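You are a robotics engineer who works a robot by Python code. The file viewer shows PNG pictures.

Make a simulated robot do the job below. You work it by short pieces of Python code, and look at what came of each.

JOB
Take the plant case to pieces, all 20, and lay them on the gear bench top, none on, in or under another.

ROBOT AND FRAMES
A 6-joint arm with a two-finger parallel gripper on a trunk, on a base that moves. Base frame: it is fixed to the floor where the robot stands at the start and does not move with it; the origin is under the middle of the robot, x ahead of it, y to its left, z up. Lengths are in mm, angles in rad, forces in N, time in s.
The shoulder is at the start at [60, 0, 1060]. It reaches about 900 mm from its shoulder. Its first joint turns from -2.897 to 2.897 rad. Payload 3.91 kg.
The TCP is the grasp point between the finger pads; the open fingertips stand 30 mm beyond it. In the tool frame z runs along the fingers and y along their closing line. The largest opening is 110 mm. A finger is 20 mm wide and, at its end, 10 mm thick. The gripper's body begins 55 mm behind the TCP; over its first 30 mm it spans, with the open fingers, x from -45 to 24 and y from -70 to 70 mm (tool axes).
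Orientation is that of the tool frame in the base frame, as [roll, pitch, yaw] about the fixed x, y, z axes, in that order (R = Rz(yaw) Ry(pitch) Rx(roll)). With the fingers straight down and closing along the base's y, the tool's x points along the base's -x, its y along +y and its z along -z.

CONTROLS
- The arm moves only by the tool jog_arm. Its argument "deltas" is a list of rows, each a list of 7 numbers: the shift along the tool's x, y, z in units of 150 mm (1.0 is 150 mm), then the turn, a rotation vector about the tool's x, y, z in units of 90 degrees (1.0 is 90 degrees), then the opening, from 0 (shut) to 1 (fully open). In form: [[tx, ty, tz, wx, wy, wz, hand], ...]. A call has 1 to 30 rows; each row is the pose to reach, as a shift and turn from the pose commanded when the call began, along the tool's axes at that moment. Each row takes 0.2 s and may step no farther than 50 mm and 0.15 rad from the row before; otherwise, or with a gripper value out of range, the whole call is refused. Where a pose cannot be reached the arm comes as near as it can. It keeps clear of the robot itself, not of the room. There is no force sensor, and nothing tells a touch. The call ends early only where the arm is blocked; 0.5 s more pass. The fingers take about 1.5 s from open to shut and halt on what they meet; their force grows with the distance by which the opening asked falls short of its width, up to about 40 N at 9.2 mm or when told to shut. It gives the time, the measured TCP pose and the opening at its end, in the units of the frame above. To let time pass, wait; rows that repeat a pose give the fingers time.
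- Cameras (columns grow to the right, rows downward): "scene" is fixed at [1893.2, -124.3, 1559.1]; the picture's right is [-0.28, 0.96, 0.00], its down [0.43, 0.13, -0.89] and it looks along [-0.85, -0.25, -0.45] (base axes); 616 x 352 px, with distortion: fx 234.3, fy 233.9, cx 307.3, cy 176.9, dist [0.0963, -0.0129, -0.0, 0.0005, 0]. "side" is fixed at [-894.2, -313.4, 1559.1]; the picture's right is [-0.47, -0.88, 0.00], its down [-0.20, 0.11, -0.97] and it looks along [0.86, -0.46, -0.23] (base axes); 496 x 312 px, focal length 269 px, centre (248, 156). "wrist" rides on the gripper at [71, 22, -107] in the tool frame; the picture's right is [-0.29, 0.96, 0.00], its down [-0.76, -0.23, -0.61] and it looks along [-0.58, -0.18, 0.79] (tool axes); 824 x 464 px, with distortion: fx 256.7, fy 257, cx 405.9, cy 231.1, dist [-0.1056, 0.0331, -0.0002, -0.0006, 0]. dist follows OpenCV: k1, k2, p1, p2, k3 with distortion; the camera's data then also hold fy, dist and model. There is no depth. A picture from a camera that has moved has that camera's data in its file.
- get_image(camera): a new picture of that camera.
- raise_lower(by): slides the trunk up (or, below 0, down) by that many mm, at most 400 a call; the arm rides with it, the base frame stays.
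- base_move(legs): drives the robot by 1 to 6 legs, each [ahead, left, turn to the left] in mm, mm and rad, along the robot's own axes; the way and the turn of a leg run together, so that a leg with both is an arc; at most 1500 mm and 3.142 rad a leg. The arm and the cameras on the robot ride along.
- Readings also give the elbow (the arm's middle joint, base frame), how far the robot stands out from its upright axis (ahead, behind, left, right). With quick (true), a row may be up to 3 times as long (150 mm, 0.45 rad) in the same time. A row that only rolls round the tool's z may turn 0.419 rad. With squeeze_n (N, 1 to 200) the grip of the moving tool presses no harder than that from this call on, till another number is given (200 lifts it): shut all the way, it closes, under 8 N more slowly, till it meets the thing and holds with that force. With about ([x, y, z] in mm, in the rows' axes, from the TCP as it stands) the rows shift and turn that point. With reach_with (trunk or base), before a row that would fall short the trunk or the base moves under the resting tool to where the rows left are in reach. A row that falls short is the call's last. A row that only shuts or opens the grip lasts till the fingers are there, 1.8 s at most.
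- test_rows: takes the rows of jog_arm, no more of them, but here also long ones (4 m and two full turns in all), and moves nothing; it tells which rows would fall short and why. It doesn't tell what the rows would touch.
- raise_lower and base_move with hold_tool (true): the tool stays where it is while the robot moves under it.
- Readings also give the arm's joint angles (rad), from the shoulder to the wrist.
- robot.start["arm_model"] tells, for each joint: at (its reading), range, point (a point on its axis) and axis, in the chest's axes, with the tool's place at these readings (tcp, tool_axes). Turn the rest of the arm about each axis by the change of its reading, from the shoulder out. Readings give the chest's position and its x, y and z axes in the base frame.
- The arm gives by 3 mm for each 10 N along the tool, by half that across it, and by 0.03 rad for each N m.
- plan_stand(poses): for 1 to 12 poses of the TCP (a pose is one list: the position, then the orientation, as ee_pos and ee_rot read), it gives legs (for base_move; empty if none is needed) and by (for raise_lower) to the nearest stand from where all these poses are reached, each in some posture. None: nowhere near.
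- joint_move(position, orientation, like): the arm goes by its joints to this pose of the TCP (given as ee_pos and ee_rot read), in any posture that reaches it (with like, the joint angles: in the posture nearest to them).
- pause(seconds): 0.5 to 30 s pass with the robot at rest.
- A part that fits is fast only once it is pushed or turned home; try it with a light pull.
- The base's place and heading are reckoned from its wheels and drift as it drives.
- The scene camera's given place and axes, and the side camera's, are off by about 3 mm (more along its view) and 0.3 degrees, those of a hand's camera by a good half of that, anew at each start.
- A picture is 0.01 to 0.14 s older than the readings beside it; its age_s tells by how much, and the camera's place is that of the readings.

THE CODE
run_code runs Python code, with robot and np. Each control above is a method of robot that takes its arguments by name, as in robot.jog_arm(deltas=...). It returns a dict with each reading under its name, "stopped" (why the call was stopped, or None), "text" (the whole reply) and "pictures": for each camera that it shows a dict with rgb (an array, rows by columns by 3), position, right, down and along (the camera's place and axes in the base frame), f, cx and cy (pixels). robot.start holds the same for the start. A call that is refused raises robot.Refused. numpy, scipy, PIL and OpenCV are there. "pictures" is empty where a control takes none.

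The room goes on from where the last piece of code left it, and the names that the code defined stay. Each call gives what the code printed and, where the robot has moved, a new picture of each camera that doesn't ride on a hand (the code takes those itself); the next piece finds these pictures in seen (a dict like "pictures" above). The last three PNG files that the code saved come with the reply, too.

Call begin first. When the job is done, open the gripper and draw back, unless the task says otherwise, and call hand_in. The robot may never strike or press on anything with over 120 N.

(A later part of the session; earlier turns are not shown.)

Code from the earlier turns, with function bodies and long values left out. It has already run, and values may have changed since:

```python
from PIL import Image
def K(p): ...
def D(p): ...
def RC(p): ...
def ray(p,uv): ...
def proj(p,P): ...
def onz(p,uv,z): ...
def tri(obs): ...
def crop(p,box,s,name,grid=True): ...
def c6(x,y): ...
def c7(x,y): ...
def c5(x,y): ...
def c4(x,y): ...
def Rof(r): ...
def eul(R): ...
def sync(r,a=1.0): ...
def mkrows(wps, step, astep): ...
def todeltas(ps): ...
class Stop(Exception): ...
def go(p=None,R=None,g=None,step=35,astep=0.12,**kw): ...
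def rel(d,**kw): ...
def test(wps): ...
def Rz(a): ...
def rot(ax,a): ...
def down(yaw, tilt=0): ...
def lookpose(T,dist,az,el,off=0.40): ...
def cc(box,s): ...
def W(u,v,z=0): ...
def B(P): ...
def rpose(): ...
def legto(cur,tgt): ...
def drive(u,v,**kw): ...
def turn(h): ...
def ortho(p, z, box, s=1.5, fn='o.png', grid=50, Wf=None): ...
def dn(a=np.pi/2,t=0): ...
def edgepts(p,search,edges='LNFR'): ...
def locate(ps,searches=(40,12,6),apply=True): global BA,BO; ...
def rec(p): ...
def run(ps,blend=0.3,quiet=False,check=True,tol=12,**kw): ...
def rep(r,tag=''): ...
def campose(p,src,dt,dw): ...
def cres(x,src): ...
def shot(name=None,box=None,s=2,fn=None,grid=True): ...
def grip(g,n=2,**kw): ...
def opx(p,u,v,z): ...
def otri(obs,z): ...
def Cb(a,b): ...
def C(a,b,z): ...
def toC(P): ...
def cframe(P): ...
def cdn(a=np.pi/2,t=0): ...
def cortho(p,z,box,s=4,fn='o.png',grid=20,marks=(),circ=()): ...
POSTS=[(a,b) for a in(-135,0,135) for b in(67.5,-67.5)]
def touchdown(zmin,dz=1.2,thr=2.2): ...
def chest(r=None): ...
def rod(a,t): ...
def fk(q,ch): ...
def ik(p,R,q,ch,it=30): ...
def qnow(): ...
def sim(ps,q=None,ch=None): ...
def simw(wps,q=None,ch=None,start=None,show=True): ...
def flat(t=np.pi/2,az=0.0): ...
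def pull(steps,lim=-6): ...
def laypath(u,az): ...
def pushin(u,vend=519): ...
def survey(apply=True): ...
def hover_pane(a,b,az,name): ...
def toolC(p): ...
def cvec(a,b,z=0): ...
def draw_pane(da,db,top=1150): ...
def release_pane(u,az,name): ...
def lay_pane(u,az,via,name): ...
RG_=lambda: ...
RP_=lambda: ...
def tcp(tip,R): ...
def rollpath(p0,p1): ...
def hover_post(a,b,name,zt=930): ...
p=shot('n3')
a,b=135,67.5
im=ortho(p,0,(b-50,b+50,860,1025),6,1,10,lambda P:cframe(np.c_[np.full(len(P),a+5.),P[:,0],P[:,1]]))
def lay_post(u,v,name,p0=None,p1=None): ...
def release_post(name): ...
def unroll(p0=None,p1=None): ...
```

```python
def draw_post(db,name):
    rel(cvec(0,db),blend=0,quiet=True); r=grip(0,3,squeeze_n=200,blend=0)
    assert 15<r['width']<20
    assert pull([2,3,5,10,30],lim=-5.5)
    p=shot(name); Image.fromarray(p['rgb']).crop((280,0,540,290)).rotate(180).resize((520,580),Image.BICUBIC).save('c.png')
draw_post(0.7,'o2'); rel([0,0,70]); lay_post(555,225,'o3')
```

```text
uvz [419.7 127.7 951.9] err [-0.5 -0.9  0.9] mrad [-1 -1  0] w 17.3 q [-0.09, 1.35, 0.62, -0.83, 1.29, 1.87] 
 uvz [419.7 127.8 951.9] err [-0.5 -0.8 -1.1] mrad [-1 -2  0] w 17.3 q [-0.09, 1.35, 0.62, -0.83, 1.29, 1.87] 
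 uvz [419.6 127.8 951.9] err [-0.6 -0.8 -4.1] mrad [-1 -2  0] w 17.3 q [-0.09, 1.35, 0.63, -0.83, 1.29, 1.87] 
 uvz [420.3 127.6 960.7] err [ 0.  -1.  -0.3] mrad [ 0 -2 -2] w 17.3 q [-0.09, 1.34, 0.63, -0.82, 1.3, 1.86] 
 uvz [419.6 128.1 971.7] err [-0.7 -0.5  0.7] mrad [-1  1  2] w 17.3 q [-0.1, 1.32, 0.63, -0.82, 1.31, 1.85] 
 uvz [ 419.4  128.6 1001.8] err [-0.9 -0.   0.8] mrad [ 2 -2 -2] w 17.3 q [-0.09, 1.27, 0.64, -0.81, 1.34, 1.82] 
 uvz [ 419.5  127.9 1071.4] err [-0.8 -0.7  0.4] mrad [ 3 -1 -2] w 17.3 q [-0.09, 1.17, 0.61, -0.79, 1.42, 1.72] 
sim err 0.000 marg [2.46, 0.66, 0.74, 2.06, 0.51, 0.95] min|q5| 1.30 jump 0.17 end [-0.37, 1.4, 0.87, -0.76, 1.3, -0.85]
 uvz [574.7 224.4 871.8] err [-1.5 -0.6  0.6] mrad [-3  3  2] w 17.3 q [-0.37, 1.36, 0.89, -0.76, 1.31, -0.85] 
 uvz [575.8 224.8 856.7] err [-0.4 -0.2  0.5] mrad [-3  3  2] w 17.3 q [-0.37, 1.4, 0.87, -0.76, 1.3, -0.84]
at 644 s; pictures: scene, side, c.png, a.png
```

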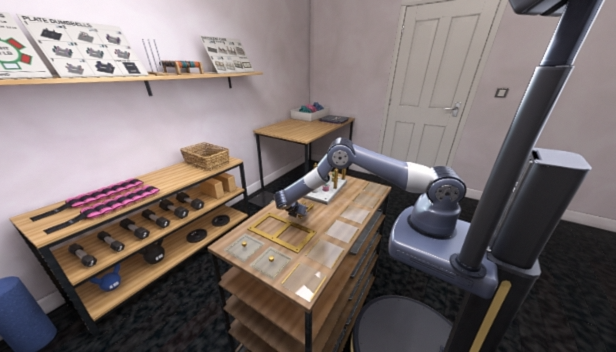

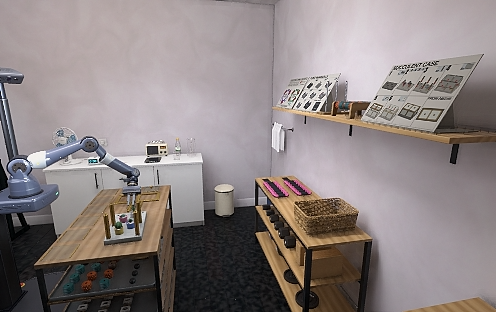

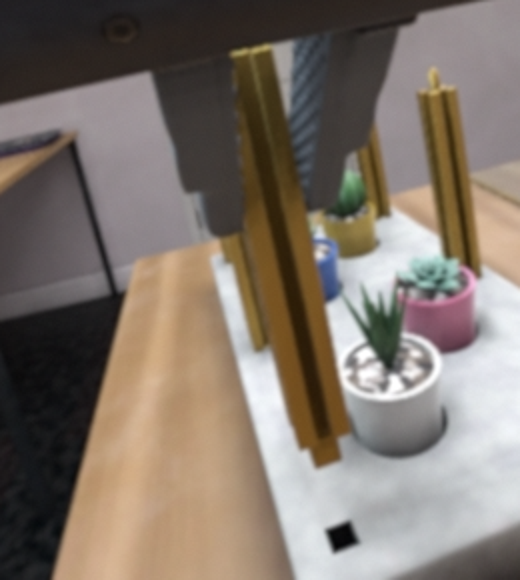

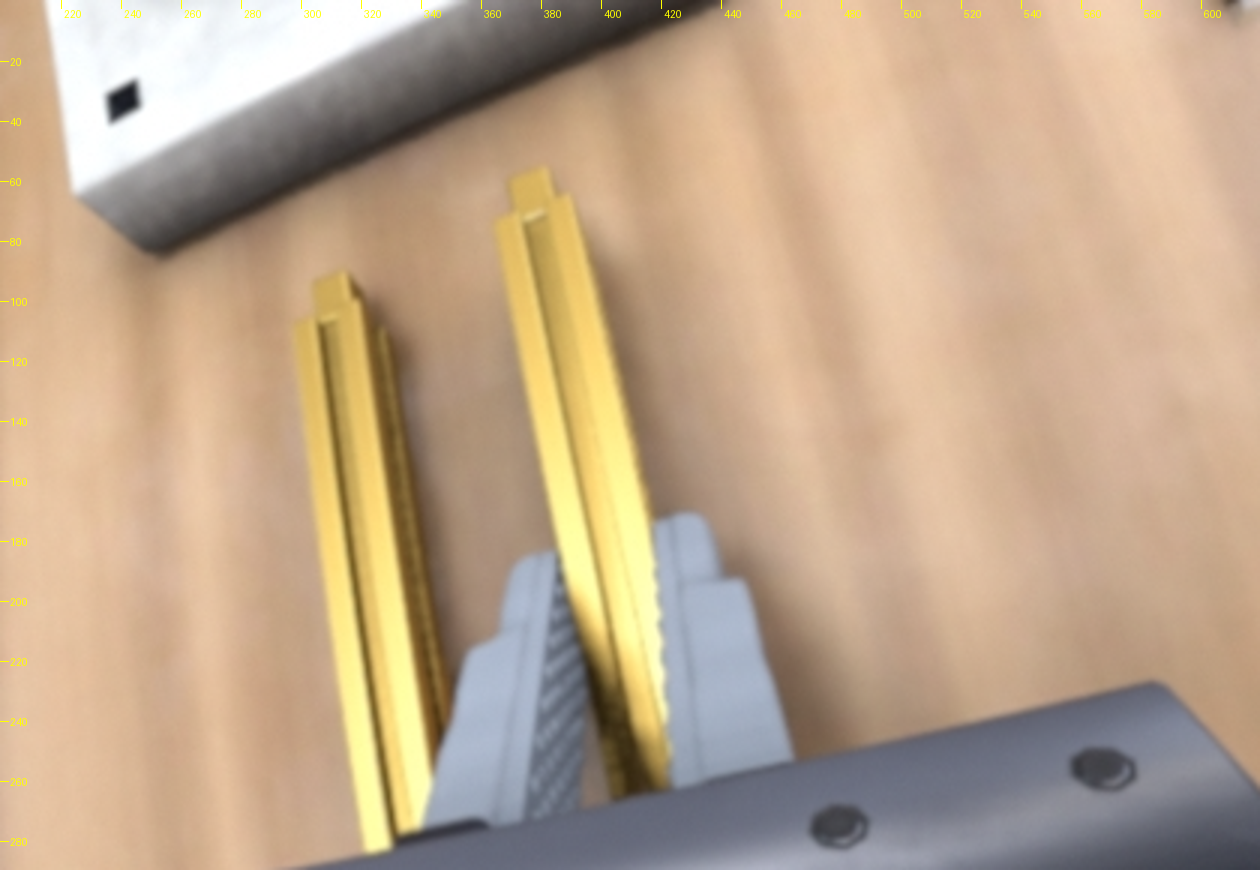

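```python
release_post('o4'); unroll(); hover_post(0,67.5,'p1')
```

```text
touch [(855.2, 0.2), (854.0, -2.0), (852.8, 0.5), (851.6, 0.2), (850.4, 1.5), (849.2, -0.2), (848.0, 1.0), (846.8, 2.1), (845.6, 3.3)]
 uvz [ 520.   289.7 1121. ] err [ 0.  -0.3  1. ] mrad [ 0 -2  7] w 33.3 q [-0.31, 0.72, 1.32, -0.77, 1.39, 2.05] 
sim err 0.000 marg [2.61, 0.99, 1.22, 1.81, 0.67, 0.96] min|q5| 0.91 jump 0.07 end [0.16, 1.07, 1.25, -1.05, 0.91, 2.04]
 uvz [ 321.4  256.9 1080.9] err [-0.5 -0.  -0.3] mrad [ 1 -2  3] w 44.2 q [0.08, 0.81, 1.28, -0.9, 1.1, 1.85] 
 uvz [311.8 255.2 985.7] err [-0.  -1.1 -0.5] mrad [ 3 -2  0] w 44.2 q [0.09, 0.98, 1.3, -1.0, 0.97, 2.02] 
 uvz [277.7 254.7 950.8] err [ 0.8  0.6 -0.4] mrad [ 1 -4  1] w 44.2 q [0.16, 1.07, 1.26, -1.05, 0.91, 2.04] 
tool [ 21.6  67.9 951.1]
at 663 s; pictures: scene, side, b.png, a.png
```

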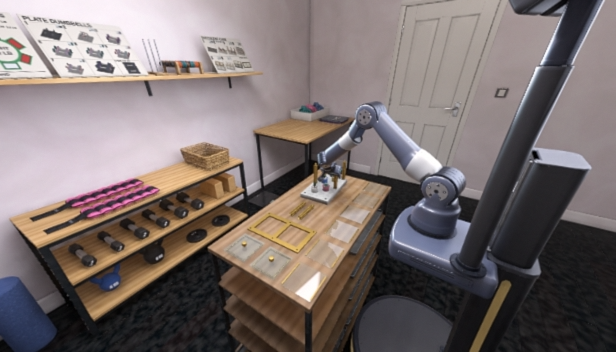

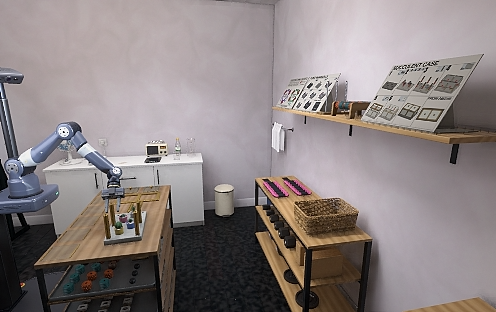

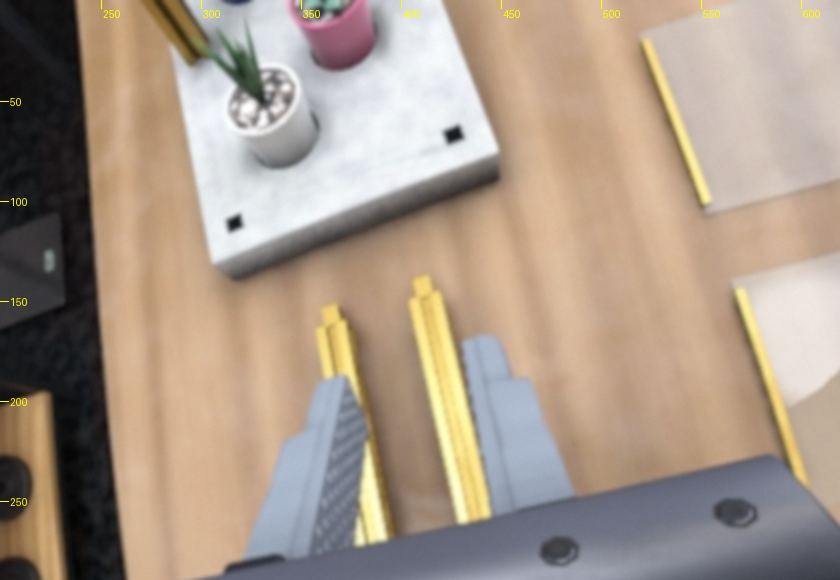

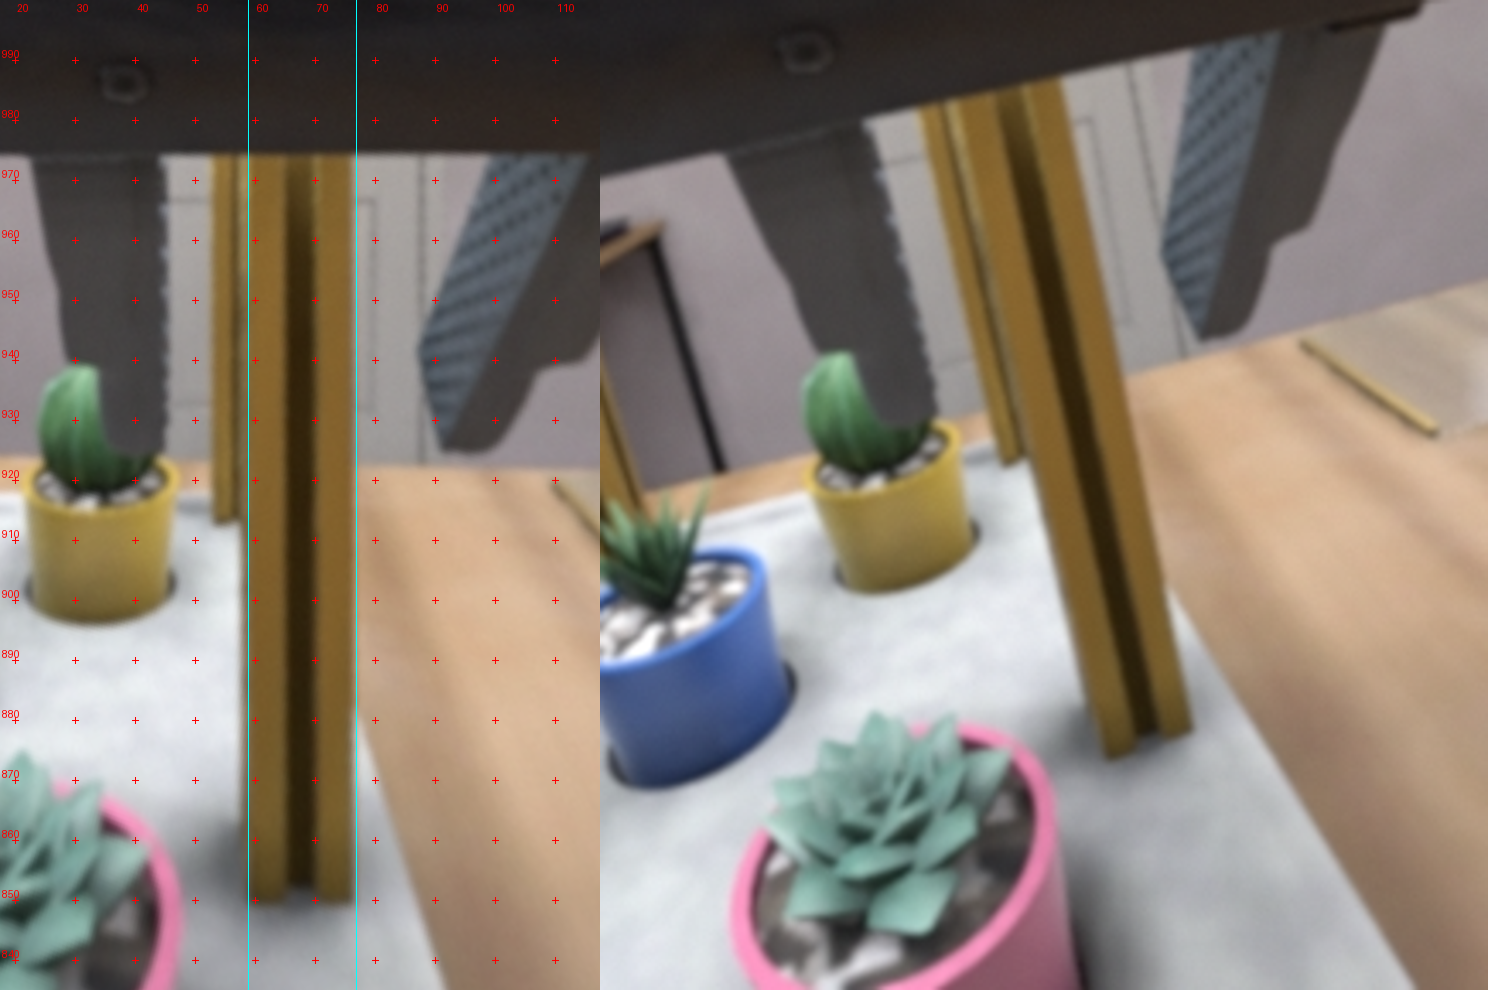

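```python
def release_post(name):
    if not touchdown(843): raise Stop('no touch')
    grip(0.22,2,quiet=True); grip(0.3,1,quiet=True); rel([0,0,30],step=10,quiet=True); rel([0,0,90],quiet=True)
    p=shot(name,box=(200,0,620,290),s=2,fn='b.png')
draw_post(-0.3,'p2'); rel([0,0,80]); lay_post(555,280,'p3')
```

```text
uvz [278.6 255.2 950. ] err [ 1.4  1.2 -1.1] mrad [ 0  3 -2] w 17.3 q [0.16, 1.07, 1.26, -1.06, 0.91, 2.05] 
 uvz [278.5 255.2 950. ] err [ 1.3  1.2 -3.1] mrad [ 1  2 -4] w 17.3 q [0.16, 1.07, 1.26, -1.06, 0.91, 2.05] 
 uvz [277.1 255.  955.9] err [-0.1  1.  -0.2] mrad [-2  4  2] w 17.3 q [0.16, 1.06, 1.26, -1.05, 0.91, 2.04] 
 uvz [276.5 253.9 960.1] err [-0.7 -0.1 -1. ] mrad [-1  4  2] w 17.3 q [0.16, 1.05, 1.26, -1.04, 0.92, 2.03] 
 uvz [276.2 254.6 971.5] err [-1.   0.7  0.4] mrad [-2  4  2] w 17.3 q [0.16, 1.03, 1.27, -1.03, 0.92, 2.01] 
 uvz [ 277.2  254.8 1000.7] err [ 0.   0.8 -0.4] mrad [-2  4  2] w 17.3 q [0.16, 0.97, 1.28, -1.0, 0.95, 1.96] 
 uvz [ 279.   255.8 1079. ] err [ 1.8  1.8 -2.1] mrad [-2  4  2] w 17.3 q [0.16, 0.83, 1.25, -0.92, 1.04, 1.8] 
sim err 0.000 marg [2.45, 0.76, 1.09, 1.96, 0.51, 0.95] min|q5| 1.04 jump 0.12 end [-0.41, 1.3, 1.12, -0.78, 1.2, -0.71]
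 uvz [577.4 277.9 871.1] err [ 1.2 -2.1 -0.1] mrad [ 0 -2 -2] w 17.3 q [-0.41, 1.27, 1.14, -0.78, 1.22, -0.73] 
 uvz [575.5 278.3 856.1] err [-0.7 -1.7 -0.1] mrad [ 0 -2 -2] w 17.3 q [-0.41, 1.3, 1.12, -0.78, 1.2, -0.71]
at 683 s; pictures: scene, side, c.png, a.png
```

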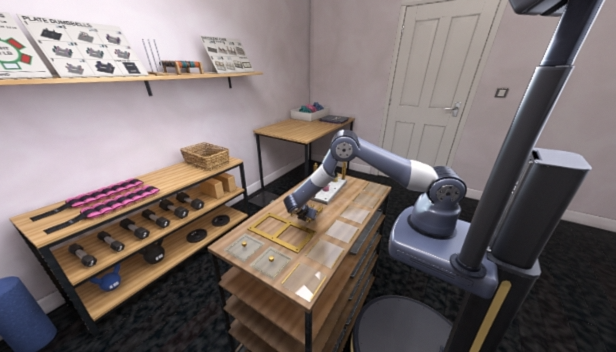

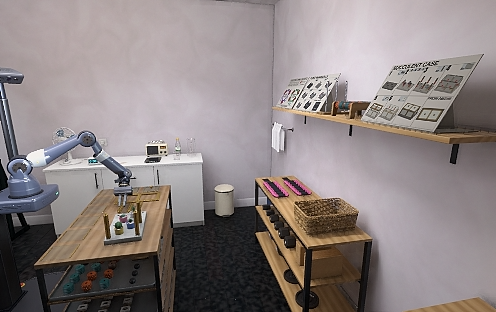

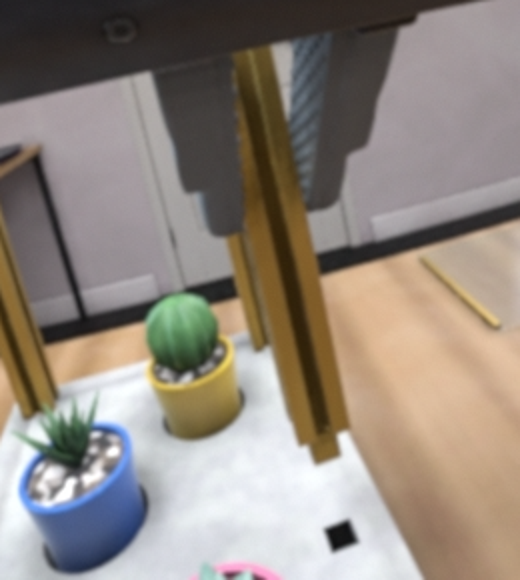

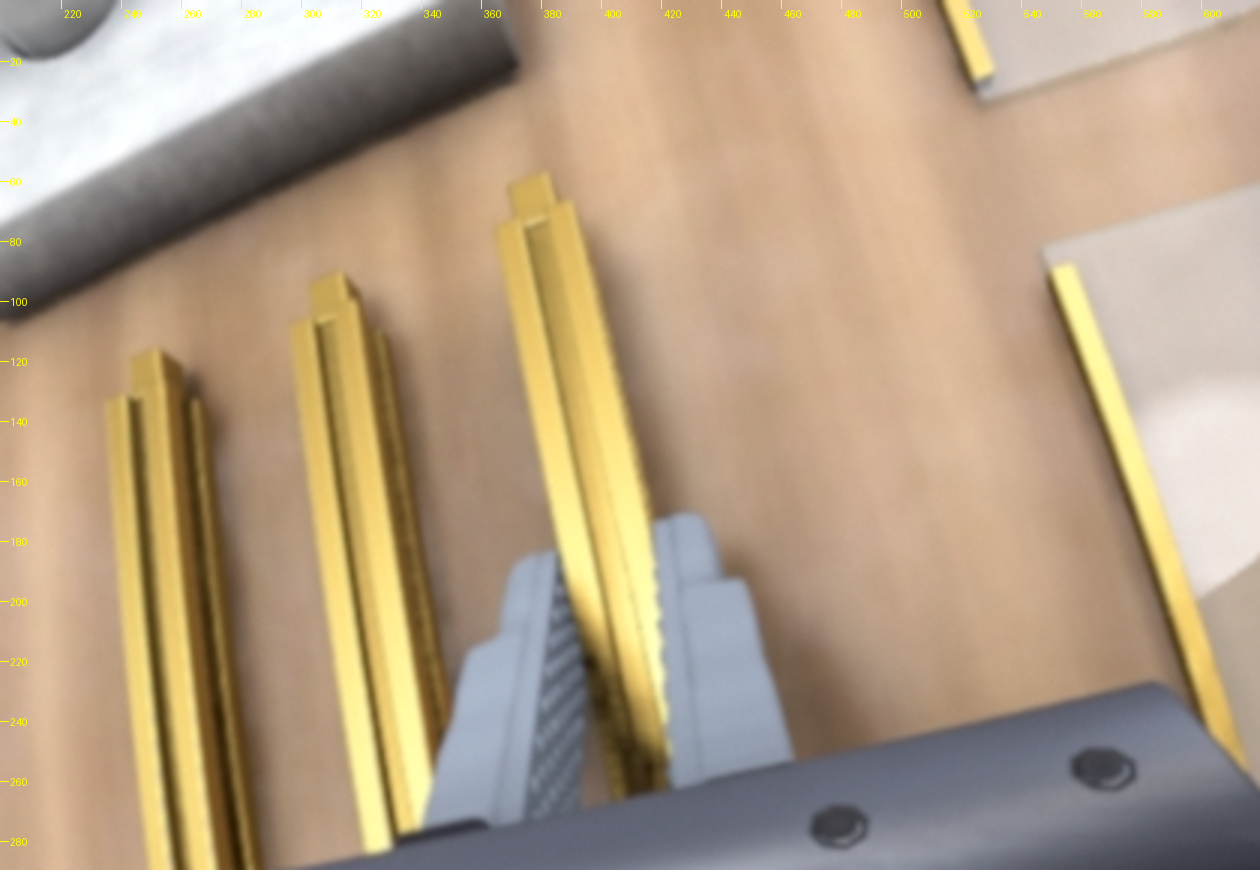

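```python
release_post('p4'); unroll(); hover_post(0,-67.5,'q1')
```

```text
touch [(855.0, -0.2), (853.8, -0.9), (852.6, -0.5), (851.4, 0.3), (850.2, 0.2), (849.0, 1.3), (847.8, 2.4)]
 uvz [ 520.1  290.8 1120.2] err [0.1 0.8 0.2] mrad [-3  0 -4] w 33.3 q [-0.32, 0.72, 1.32, -0.78, 1.4, 2.06] 
sim err 0.000 marg [2.6, 0.65, 0.48, 2.02, 0.64, 0.99] min|q5| 1.19 jump 0.16 end [0.11, 1.4, 0.51, -0.84, 1.19, 1.69]
 uvz [ 328.7  121.6 1080.4] err [-1.7 -0.6 -0.8] mrad [-1 -2  6] w 44.3 q [0.04, 1.18, 0.56, -0.8, 1.35, 1.6] 
 uvz [320.5 122.6 985.9] err [ 0.   1.  -0.3] mrad [0 0 4] w 44.3 q [0.06, 1.32, 0.58, -0.83, 1.23, 1.71] 
 uvz [286.1 119.6 952.4] err [0.6 0.3 1.2] mrad [1 2 4] w 44.3 q [0.11, 1.4, 0.52, -0.84, 1.19, 1.69] 
tool [ 21.1 -68.4 952.1]
at 702 s; pictures: scene, side, b.png, a.png
```

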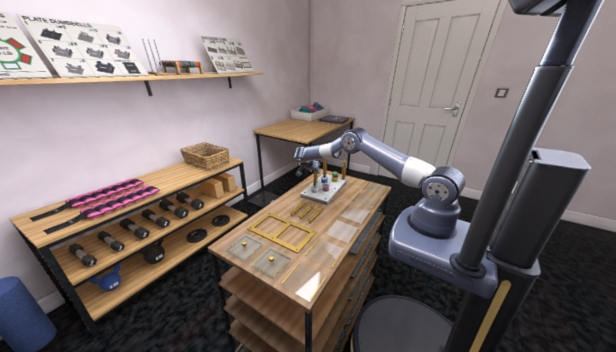

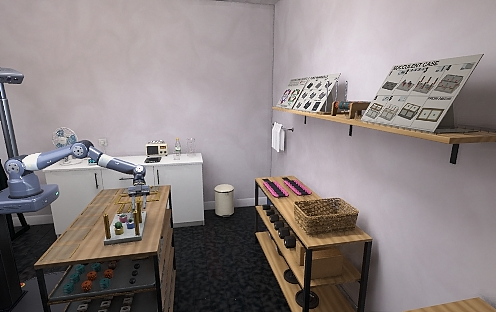

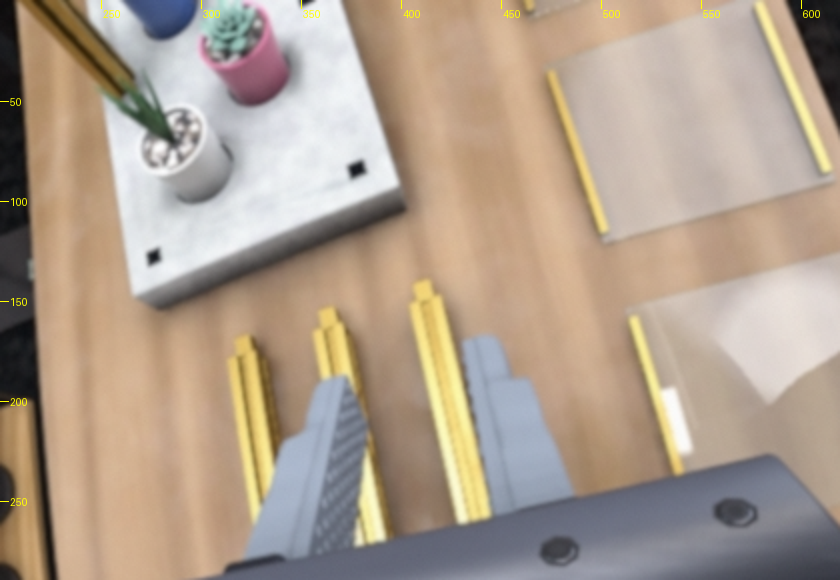

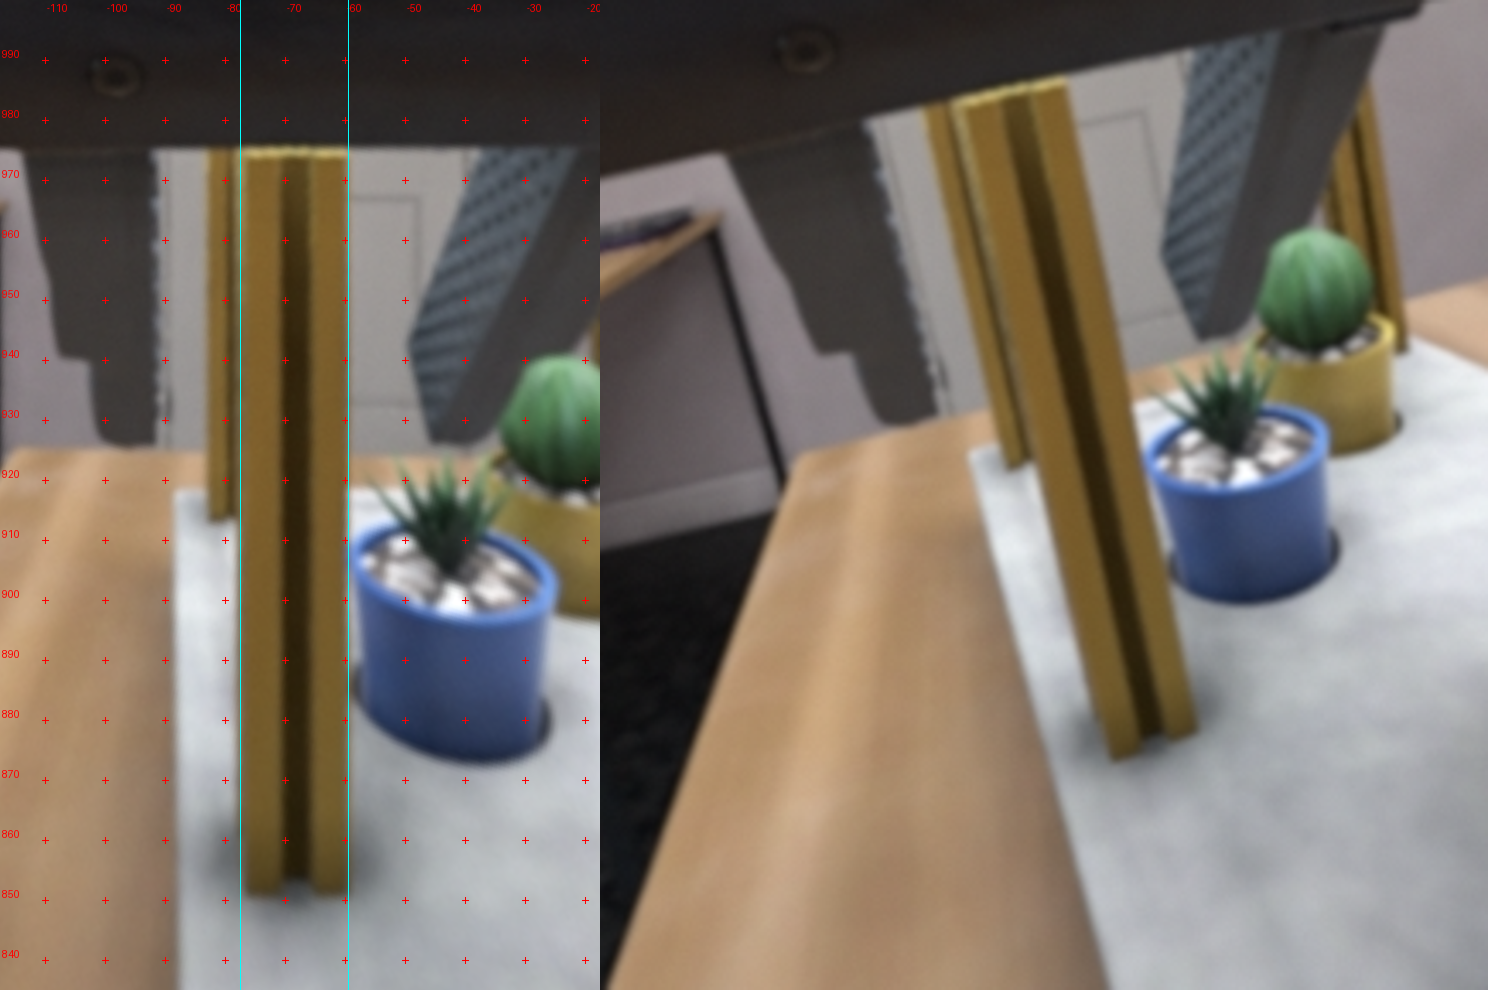

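```python
draw_post(0.1,'q2'); rel([0,0,85]); lay_post(555,335,'q3')
```

```text
uvz [286.3 120.1 952. ] err [0.7 0.5 0.4] mrad [ 2 -2 -3] w 17.0 q [0.11, 1.4, 0.52, -0.84, 1.19, 1.69] 
 uvz [286.4 120.  952. ] err [ 0.7  0.4 -1.6] mrad [ 2 -2 -3] w 17.0 q [0.11, 1.4, 0.51, -0.84, 1.2, 1.69] 
 uvz [286.2 120.1 952. ] err [ 0.6  0.5 -4.6] mrad [ 2 -2 -3] w 17.0 q [0.11, 1.4, 0.52, -0.84, 1.19, 1.69] 
 uvz [286.6 119.8 960.9] err [ 0.9  0.3 -0.7] mrad [ 4 -1 -3] w 17.0 q [0.11, 1.39, 0.52, -0.84, 1.2, 1.68] 
 uvz [285.9 119.8 971.8] err [0.2 0.3 0.2] mrad [ 1  0 -2] w 17.0 q [0.11, 1.36, 0.53, -0.83, 1.21, 1.67] 
 uvz [ 285.9  119.  1001. ] err [ 0.3 -0.6 -0.6] mrad [ 2  0 -4] w 17.0 q [0.11, 1.32, 0.53, -0.82, 1.24, 1.63] 
 uvz [ 286.6  119.2 1086.8] err [ 0.9 -0.3  0.2] mrad [ 1  0 -2] w 17.0 q [0.11, 1.21, 0.48, -0.79, 1.35, 1.52] 
sim err 0.000 marg [2.41, 0.83, 0.61, 2.04, 0.51, 0.95] min|q5| 1.12 jump 0.17 end [-0.45, 1.23, 1.34, -0.8, 1.12, -0.59]
 uvz [576.6 334.1 871.2] err [ 0.4 -0.9 -0. ] mrad [-1 -6  1] w 17.0 q [-0.45, 1.18, 1.36, -0.79, 1.13, -0.6] 
 uvz [577.9 336.5 856. ] err [ 1.7  1.5 -0.2] mrad [ 1 -4  4] w 17.0 q [-0.45, 1.23, 1.34, -0.8, 1.12, -0.59]
at 722 s; pictures: scene, side, c.png, a.png
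```

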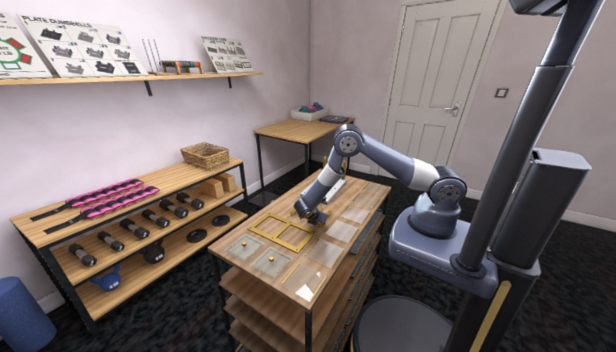

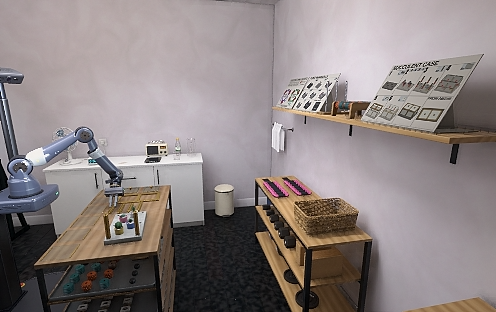

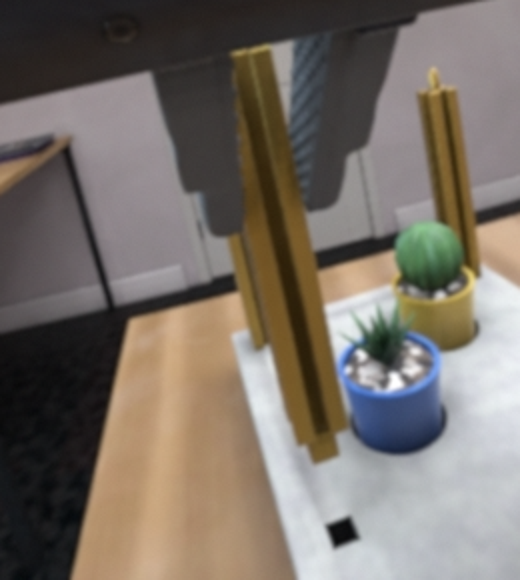

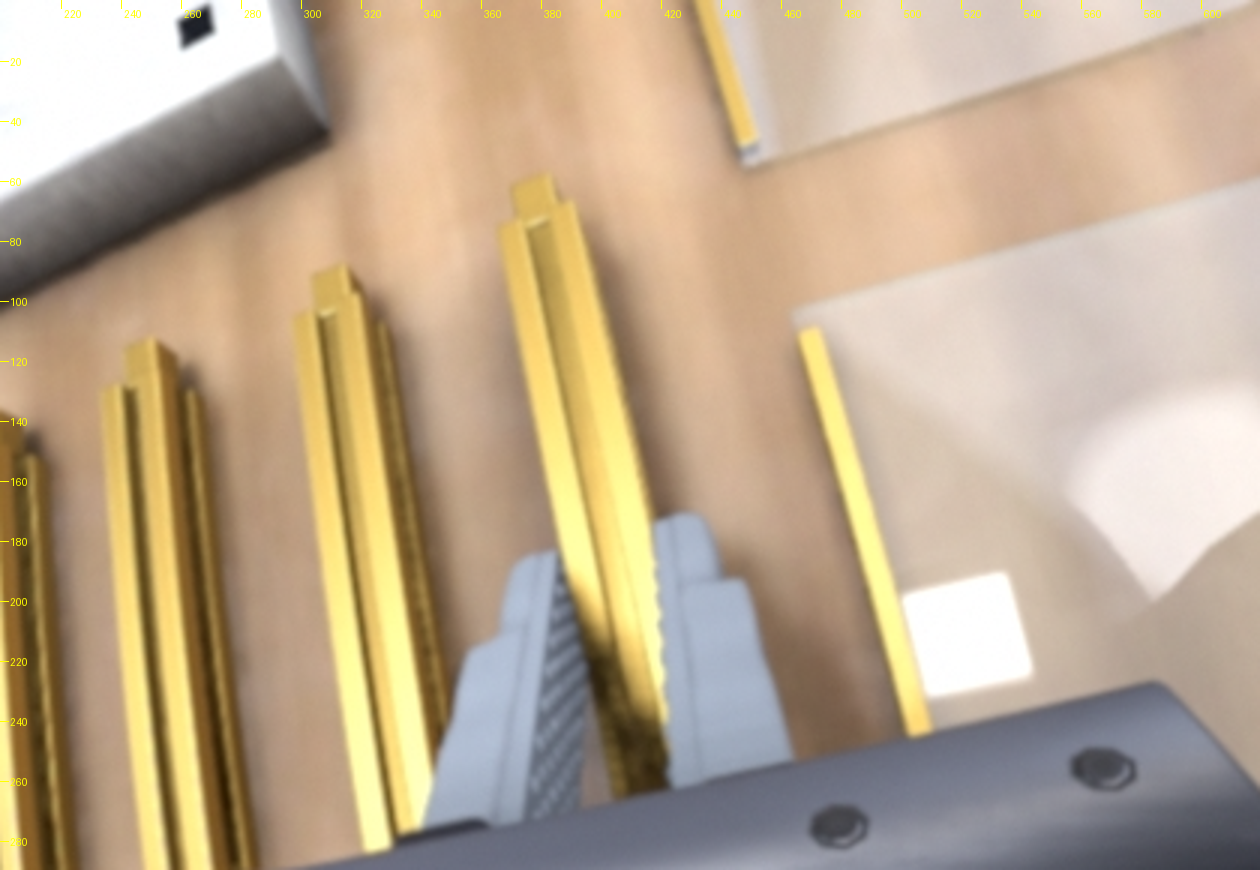

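```python
release_post('q4')
go(W(560,380,1120)); go(W(520,440,1200),dn(np.pi/2+0.25,0.1))
drive(300,845); survey()
go(C(-67.5,20,1060),cdn(),g=1.0); p=shot('r0'); cortho(p,973.5,(-160,160,-90,90),5,'a.png',marks=POSTS);
```

```text
touch [(854.9, 0.1), (853.7, -0.6), (852.5, 0.3), (851.3, -0.6), (850.1, 0.6), (848.9, 1.8), (847.7, 3.0)]
 uvz [ 560.   380.7 1120. ] err [0.  0.7 0. ] mrad [1 0 0] w 32.9 q [-0.46, 0.58, 1.56, -0.71, 1.44, -0.89] 
 uvz [ 519.5  440.8 1200.7] err [-0.5  0.8  0.7] mrad [-3 -8 -1] w 32.9 q [-0.03, 0.2, 1.61, -0.02, 1.43, -0.24] 
base [871.9, 314.7, -1.781] uv [302.2 843.4] None
 uvz [ 301.1  438.9 1199.5] err [-1.  -1.1 -0.5] mrad [ 1 -3 -5] w 110.1 q [-0.04, 0.21, 1.59, -0.02, 1.44, -0.22] 
locate: shift [1.8 1.7 0. ] dang 0.0014 {'L': (84, 0.1, 0.2), 'N': (26, -0.1, 0.2), 'F': (2, 0.9, 0.2), 'R': (2, -1.8, 0.1)} robot uv [300.8 841.9] hd -0.026
 uvz [ 191.9  200.4 1059. ] err [ 0.  -0.7 -1. ] mrad [3 2 1] w 110.1 q [0.15, 0.95, 0.9, 0.0, 1.3, -0.24]
at 739 s; pictures: scene, side, b.png, a.png
```

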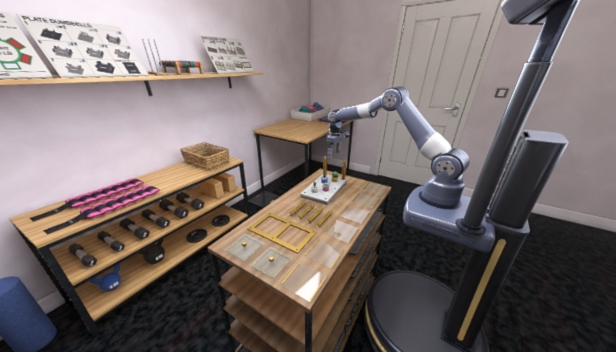

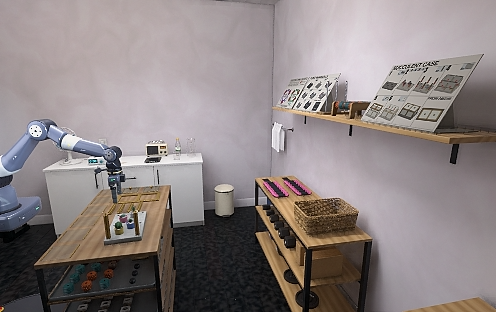

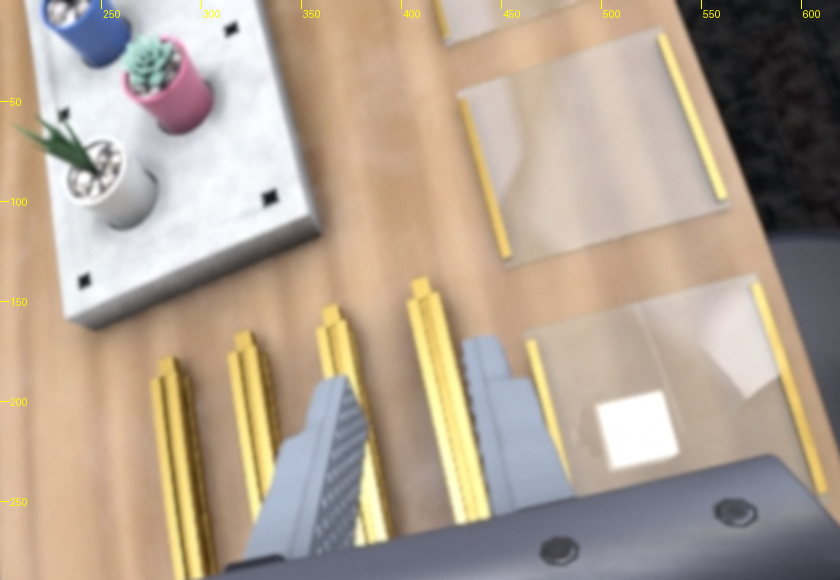

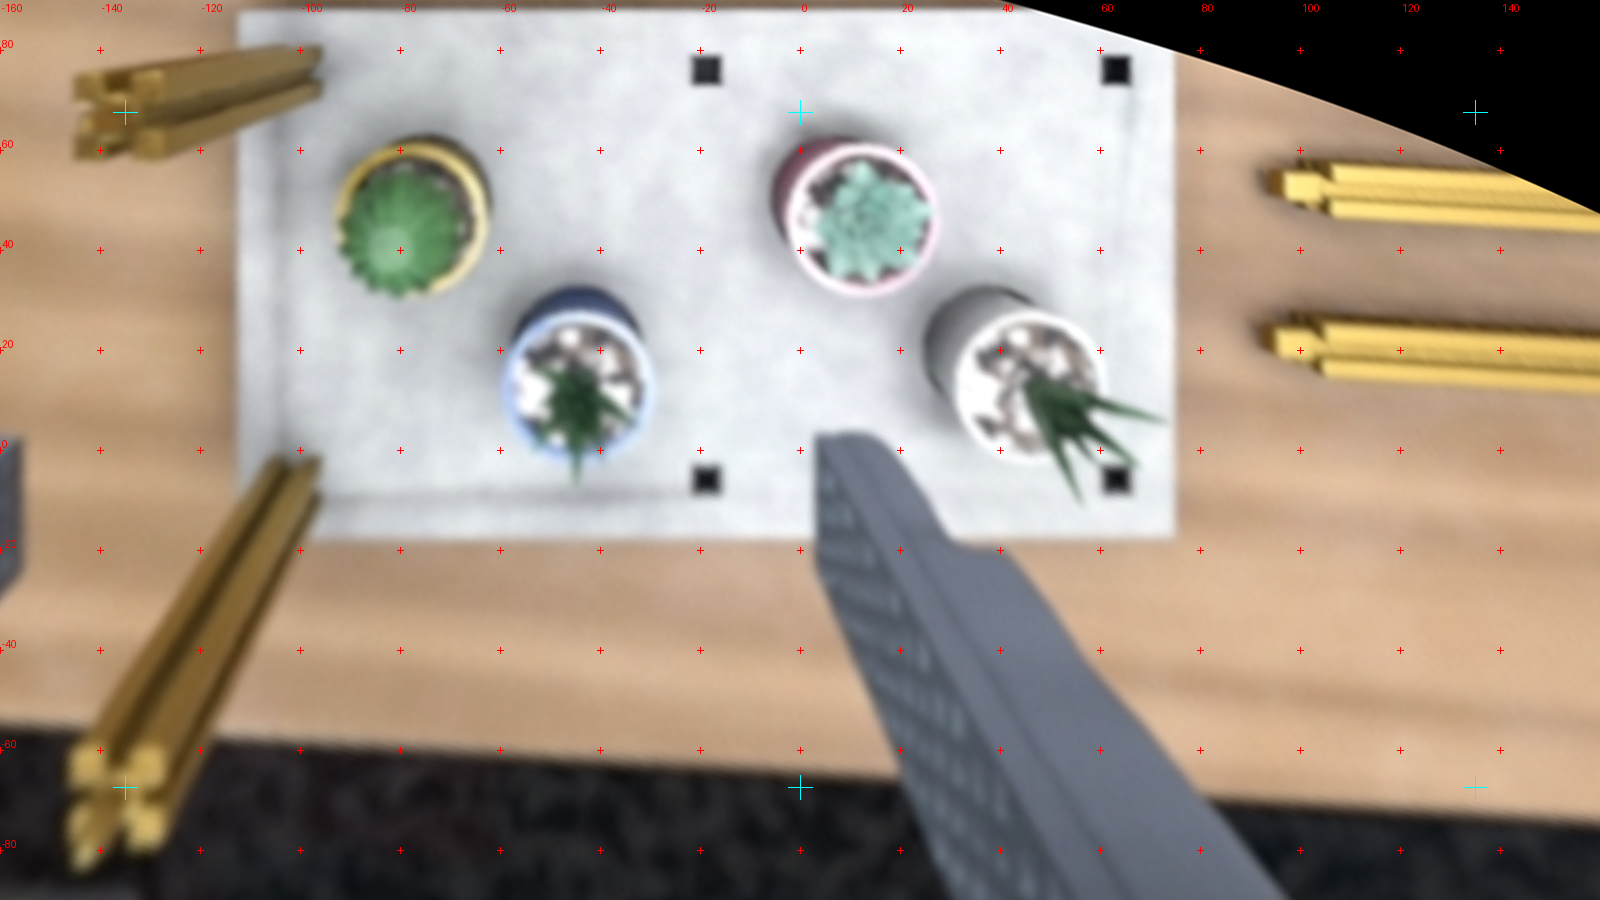

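```python
CU=Cb(-1.3,-0.6)
go(W(250,280,1110),cdn(0.3,-0.3),g=0.4)
hover_post(-135,67.5,'r1')
```

```text
uvz [ 250.1  279.7 1109.2] err [ 0.1 -0.3 -0.8] mrad [-2 -3 -4] w 44.2 q [-0.04, 0.61, 1.36, -0.32, 1.09, 1.37] 
sim err 0.000 marg [2.77, 0.98, 1.2, 1.89, 0.79, 0.89] min|q5| 1.01 jump 0.12 end [-0.0, 1.08, 1.24, -0.98, 1.01, 2.11]
 uvz [ 185.7  247.8 1080.5] err [-0.1  0.1 -0.7] mrad [-3 -1  6] w 44.2 q [-0.09, 0.83, 1.25, -0.86, 1.21, 1.95] 
 uvz [175.2 247.2 985.3] err [-0.7  0.1 -0.9] mrad [0 1 5] w 44.2 q [-0.07, 1.0, 1.27, -0.93, 1.08, 2.1] 
 uvz [140.6 244.1 950.5] err [-0.3 -0.8 -0.7] mrad [0 1 5] w 44.2 q [-0.0, 1.07, 1.25, -0.98, 1.01, 2.12] 
tool [-114.    66.4  950.5]
at 746 s; pictures: scene, side, a.png
```

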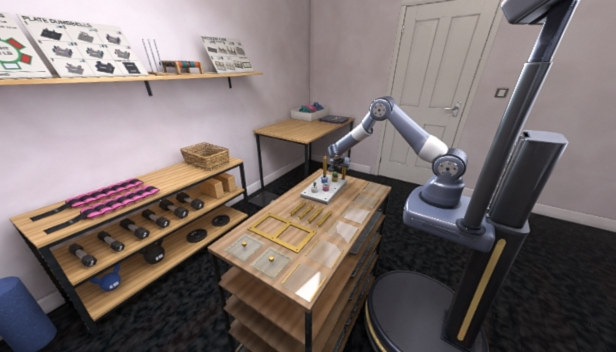

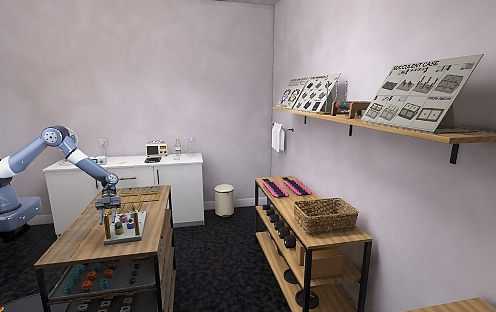

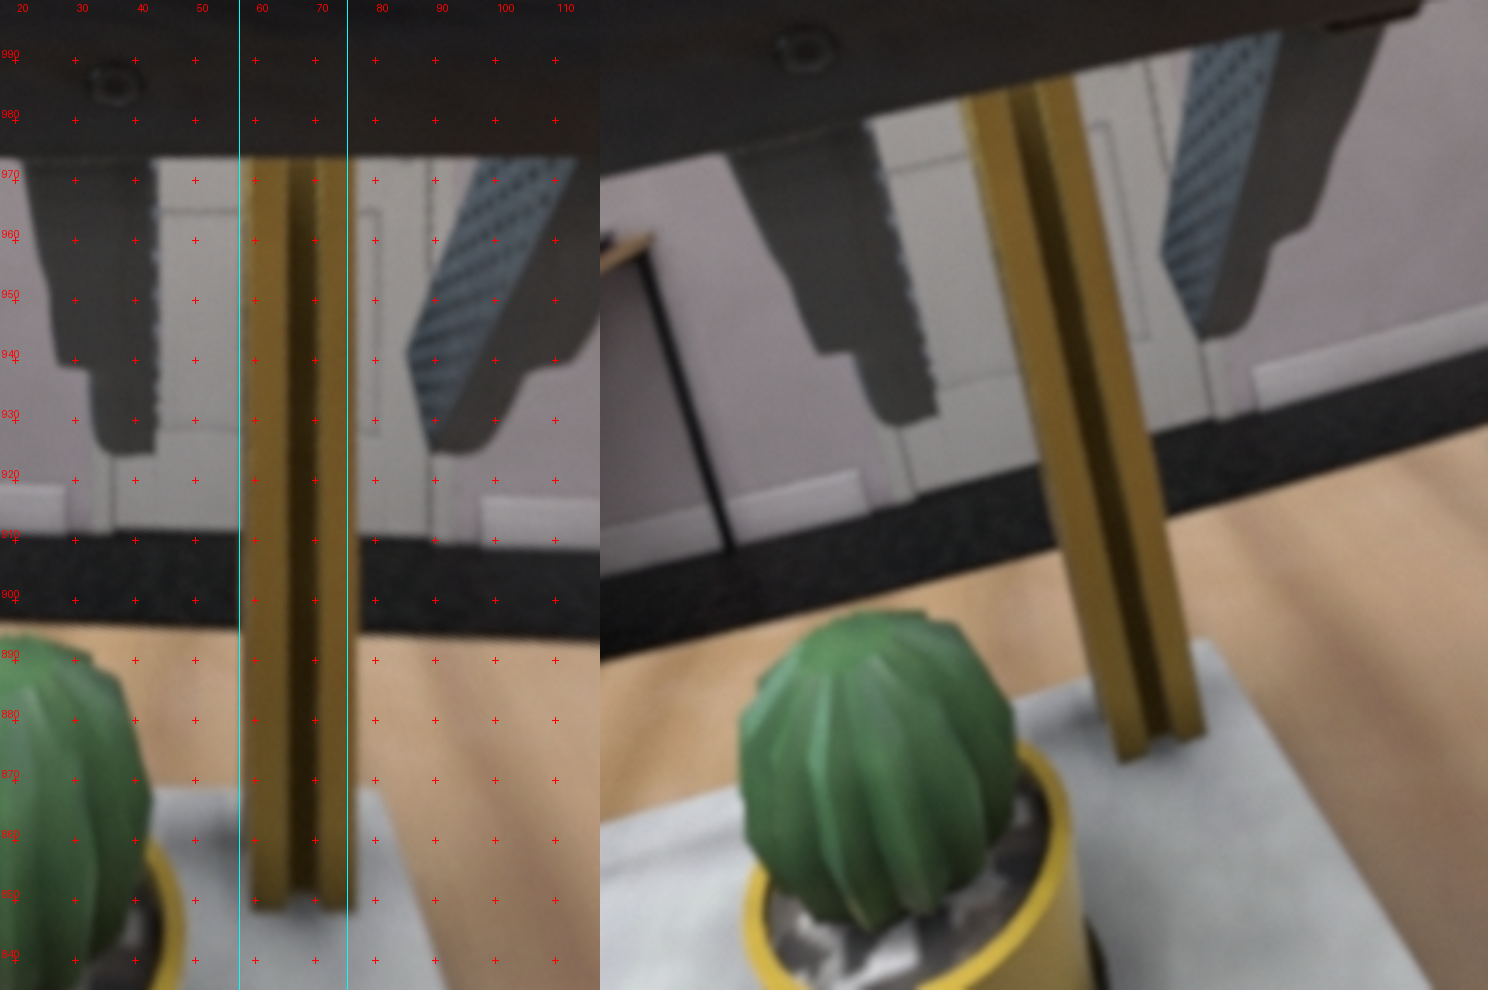

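```python
draw_post(1.6,'r2'); rel([0,0,85])
P0,P1=W(320,340,1120),W(370,340,1100)
lay_post(350,338,'r3',P0,P1)
```

```text
uvz [141.6 245.2 951.1] err [ 0.8 -1.   0.1] mrad [ 2  2 -4] w 17.4 q [-0.0, 1.08, 1.25, -0.98, 1.02, 2.12] 
 uvz [141.5 245.3 951.1] err [ 0.8 -0.9 -1.9] mrad [ 2  2 -4] w 17.4 q [-0.0, 1.08, 1.25, -0.98, 1.02, 2.12] 
 uvz [141.  245.1 955.4] err [ 0.2 -1.1 -0.6] mrad [ 3 -1 -4] w 17.4 q [-0.0, 1.06, 1.25, -0.97, 1.02, 2.11] 
 uvz [141.7 245.5 961.1] err [ 0.9 -0.7  0.1] mrad [ 0  3 -3] w 17.4 q [-0.01, 1.05, 1.26, -0.97, 1.03, 2.11] 
 uvz [141.9 246.3 969.9] err [ 1.1  0.  -1.1] mrad [ 2  1 -4] w 17.4 q [-0.01, 1.03, 1.26, -0.96, 1.04, 2.09] 
 uvz [ 142.6  246.4 1000.3] err [ 1.9  0.2 -0.7] mrad [ 2  1 -4] w 17.4 q [-0.0, 0.98, 1.26, -0.94, 1.07, 2.04] 
 uvz [ 141.4  245.8 1086.3] err [ 0.7 -0.4  0.3] mrad [ 2  1 -4] w 17.4 q [-0.0, 0.83, 1.24, -0.87, 1.18, 1.88] 
sim err 0.000 marg [2.38, 0.82, 1.19, 2.0, 0.53, 0.85] min|q5| 1.15 jump 0.12 end [-0.48, 1.24, 1.31, -0.77, 1.15, -0.59]
 uvz [372.  337.2 870.8] err [ 0.8 -0.8 -0.4] mrad [-5  1  5] w 17.4 q [-0.48, 1.2, 1.33, -0.77, 1.15, -0.6] 
 uvz [371.8 337.2 856.4] err [ 0.6 -0.8  0.2] mrad [-3  0 -3] w 17.4 q [-0.48, 1.23, 1.32, -0.77, 1.14, -0.58]
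at 765 s; pictures: scene, side, c.png, a.png
```

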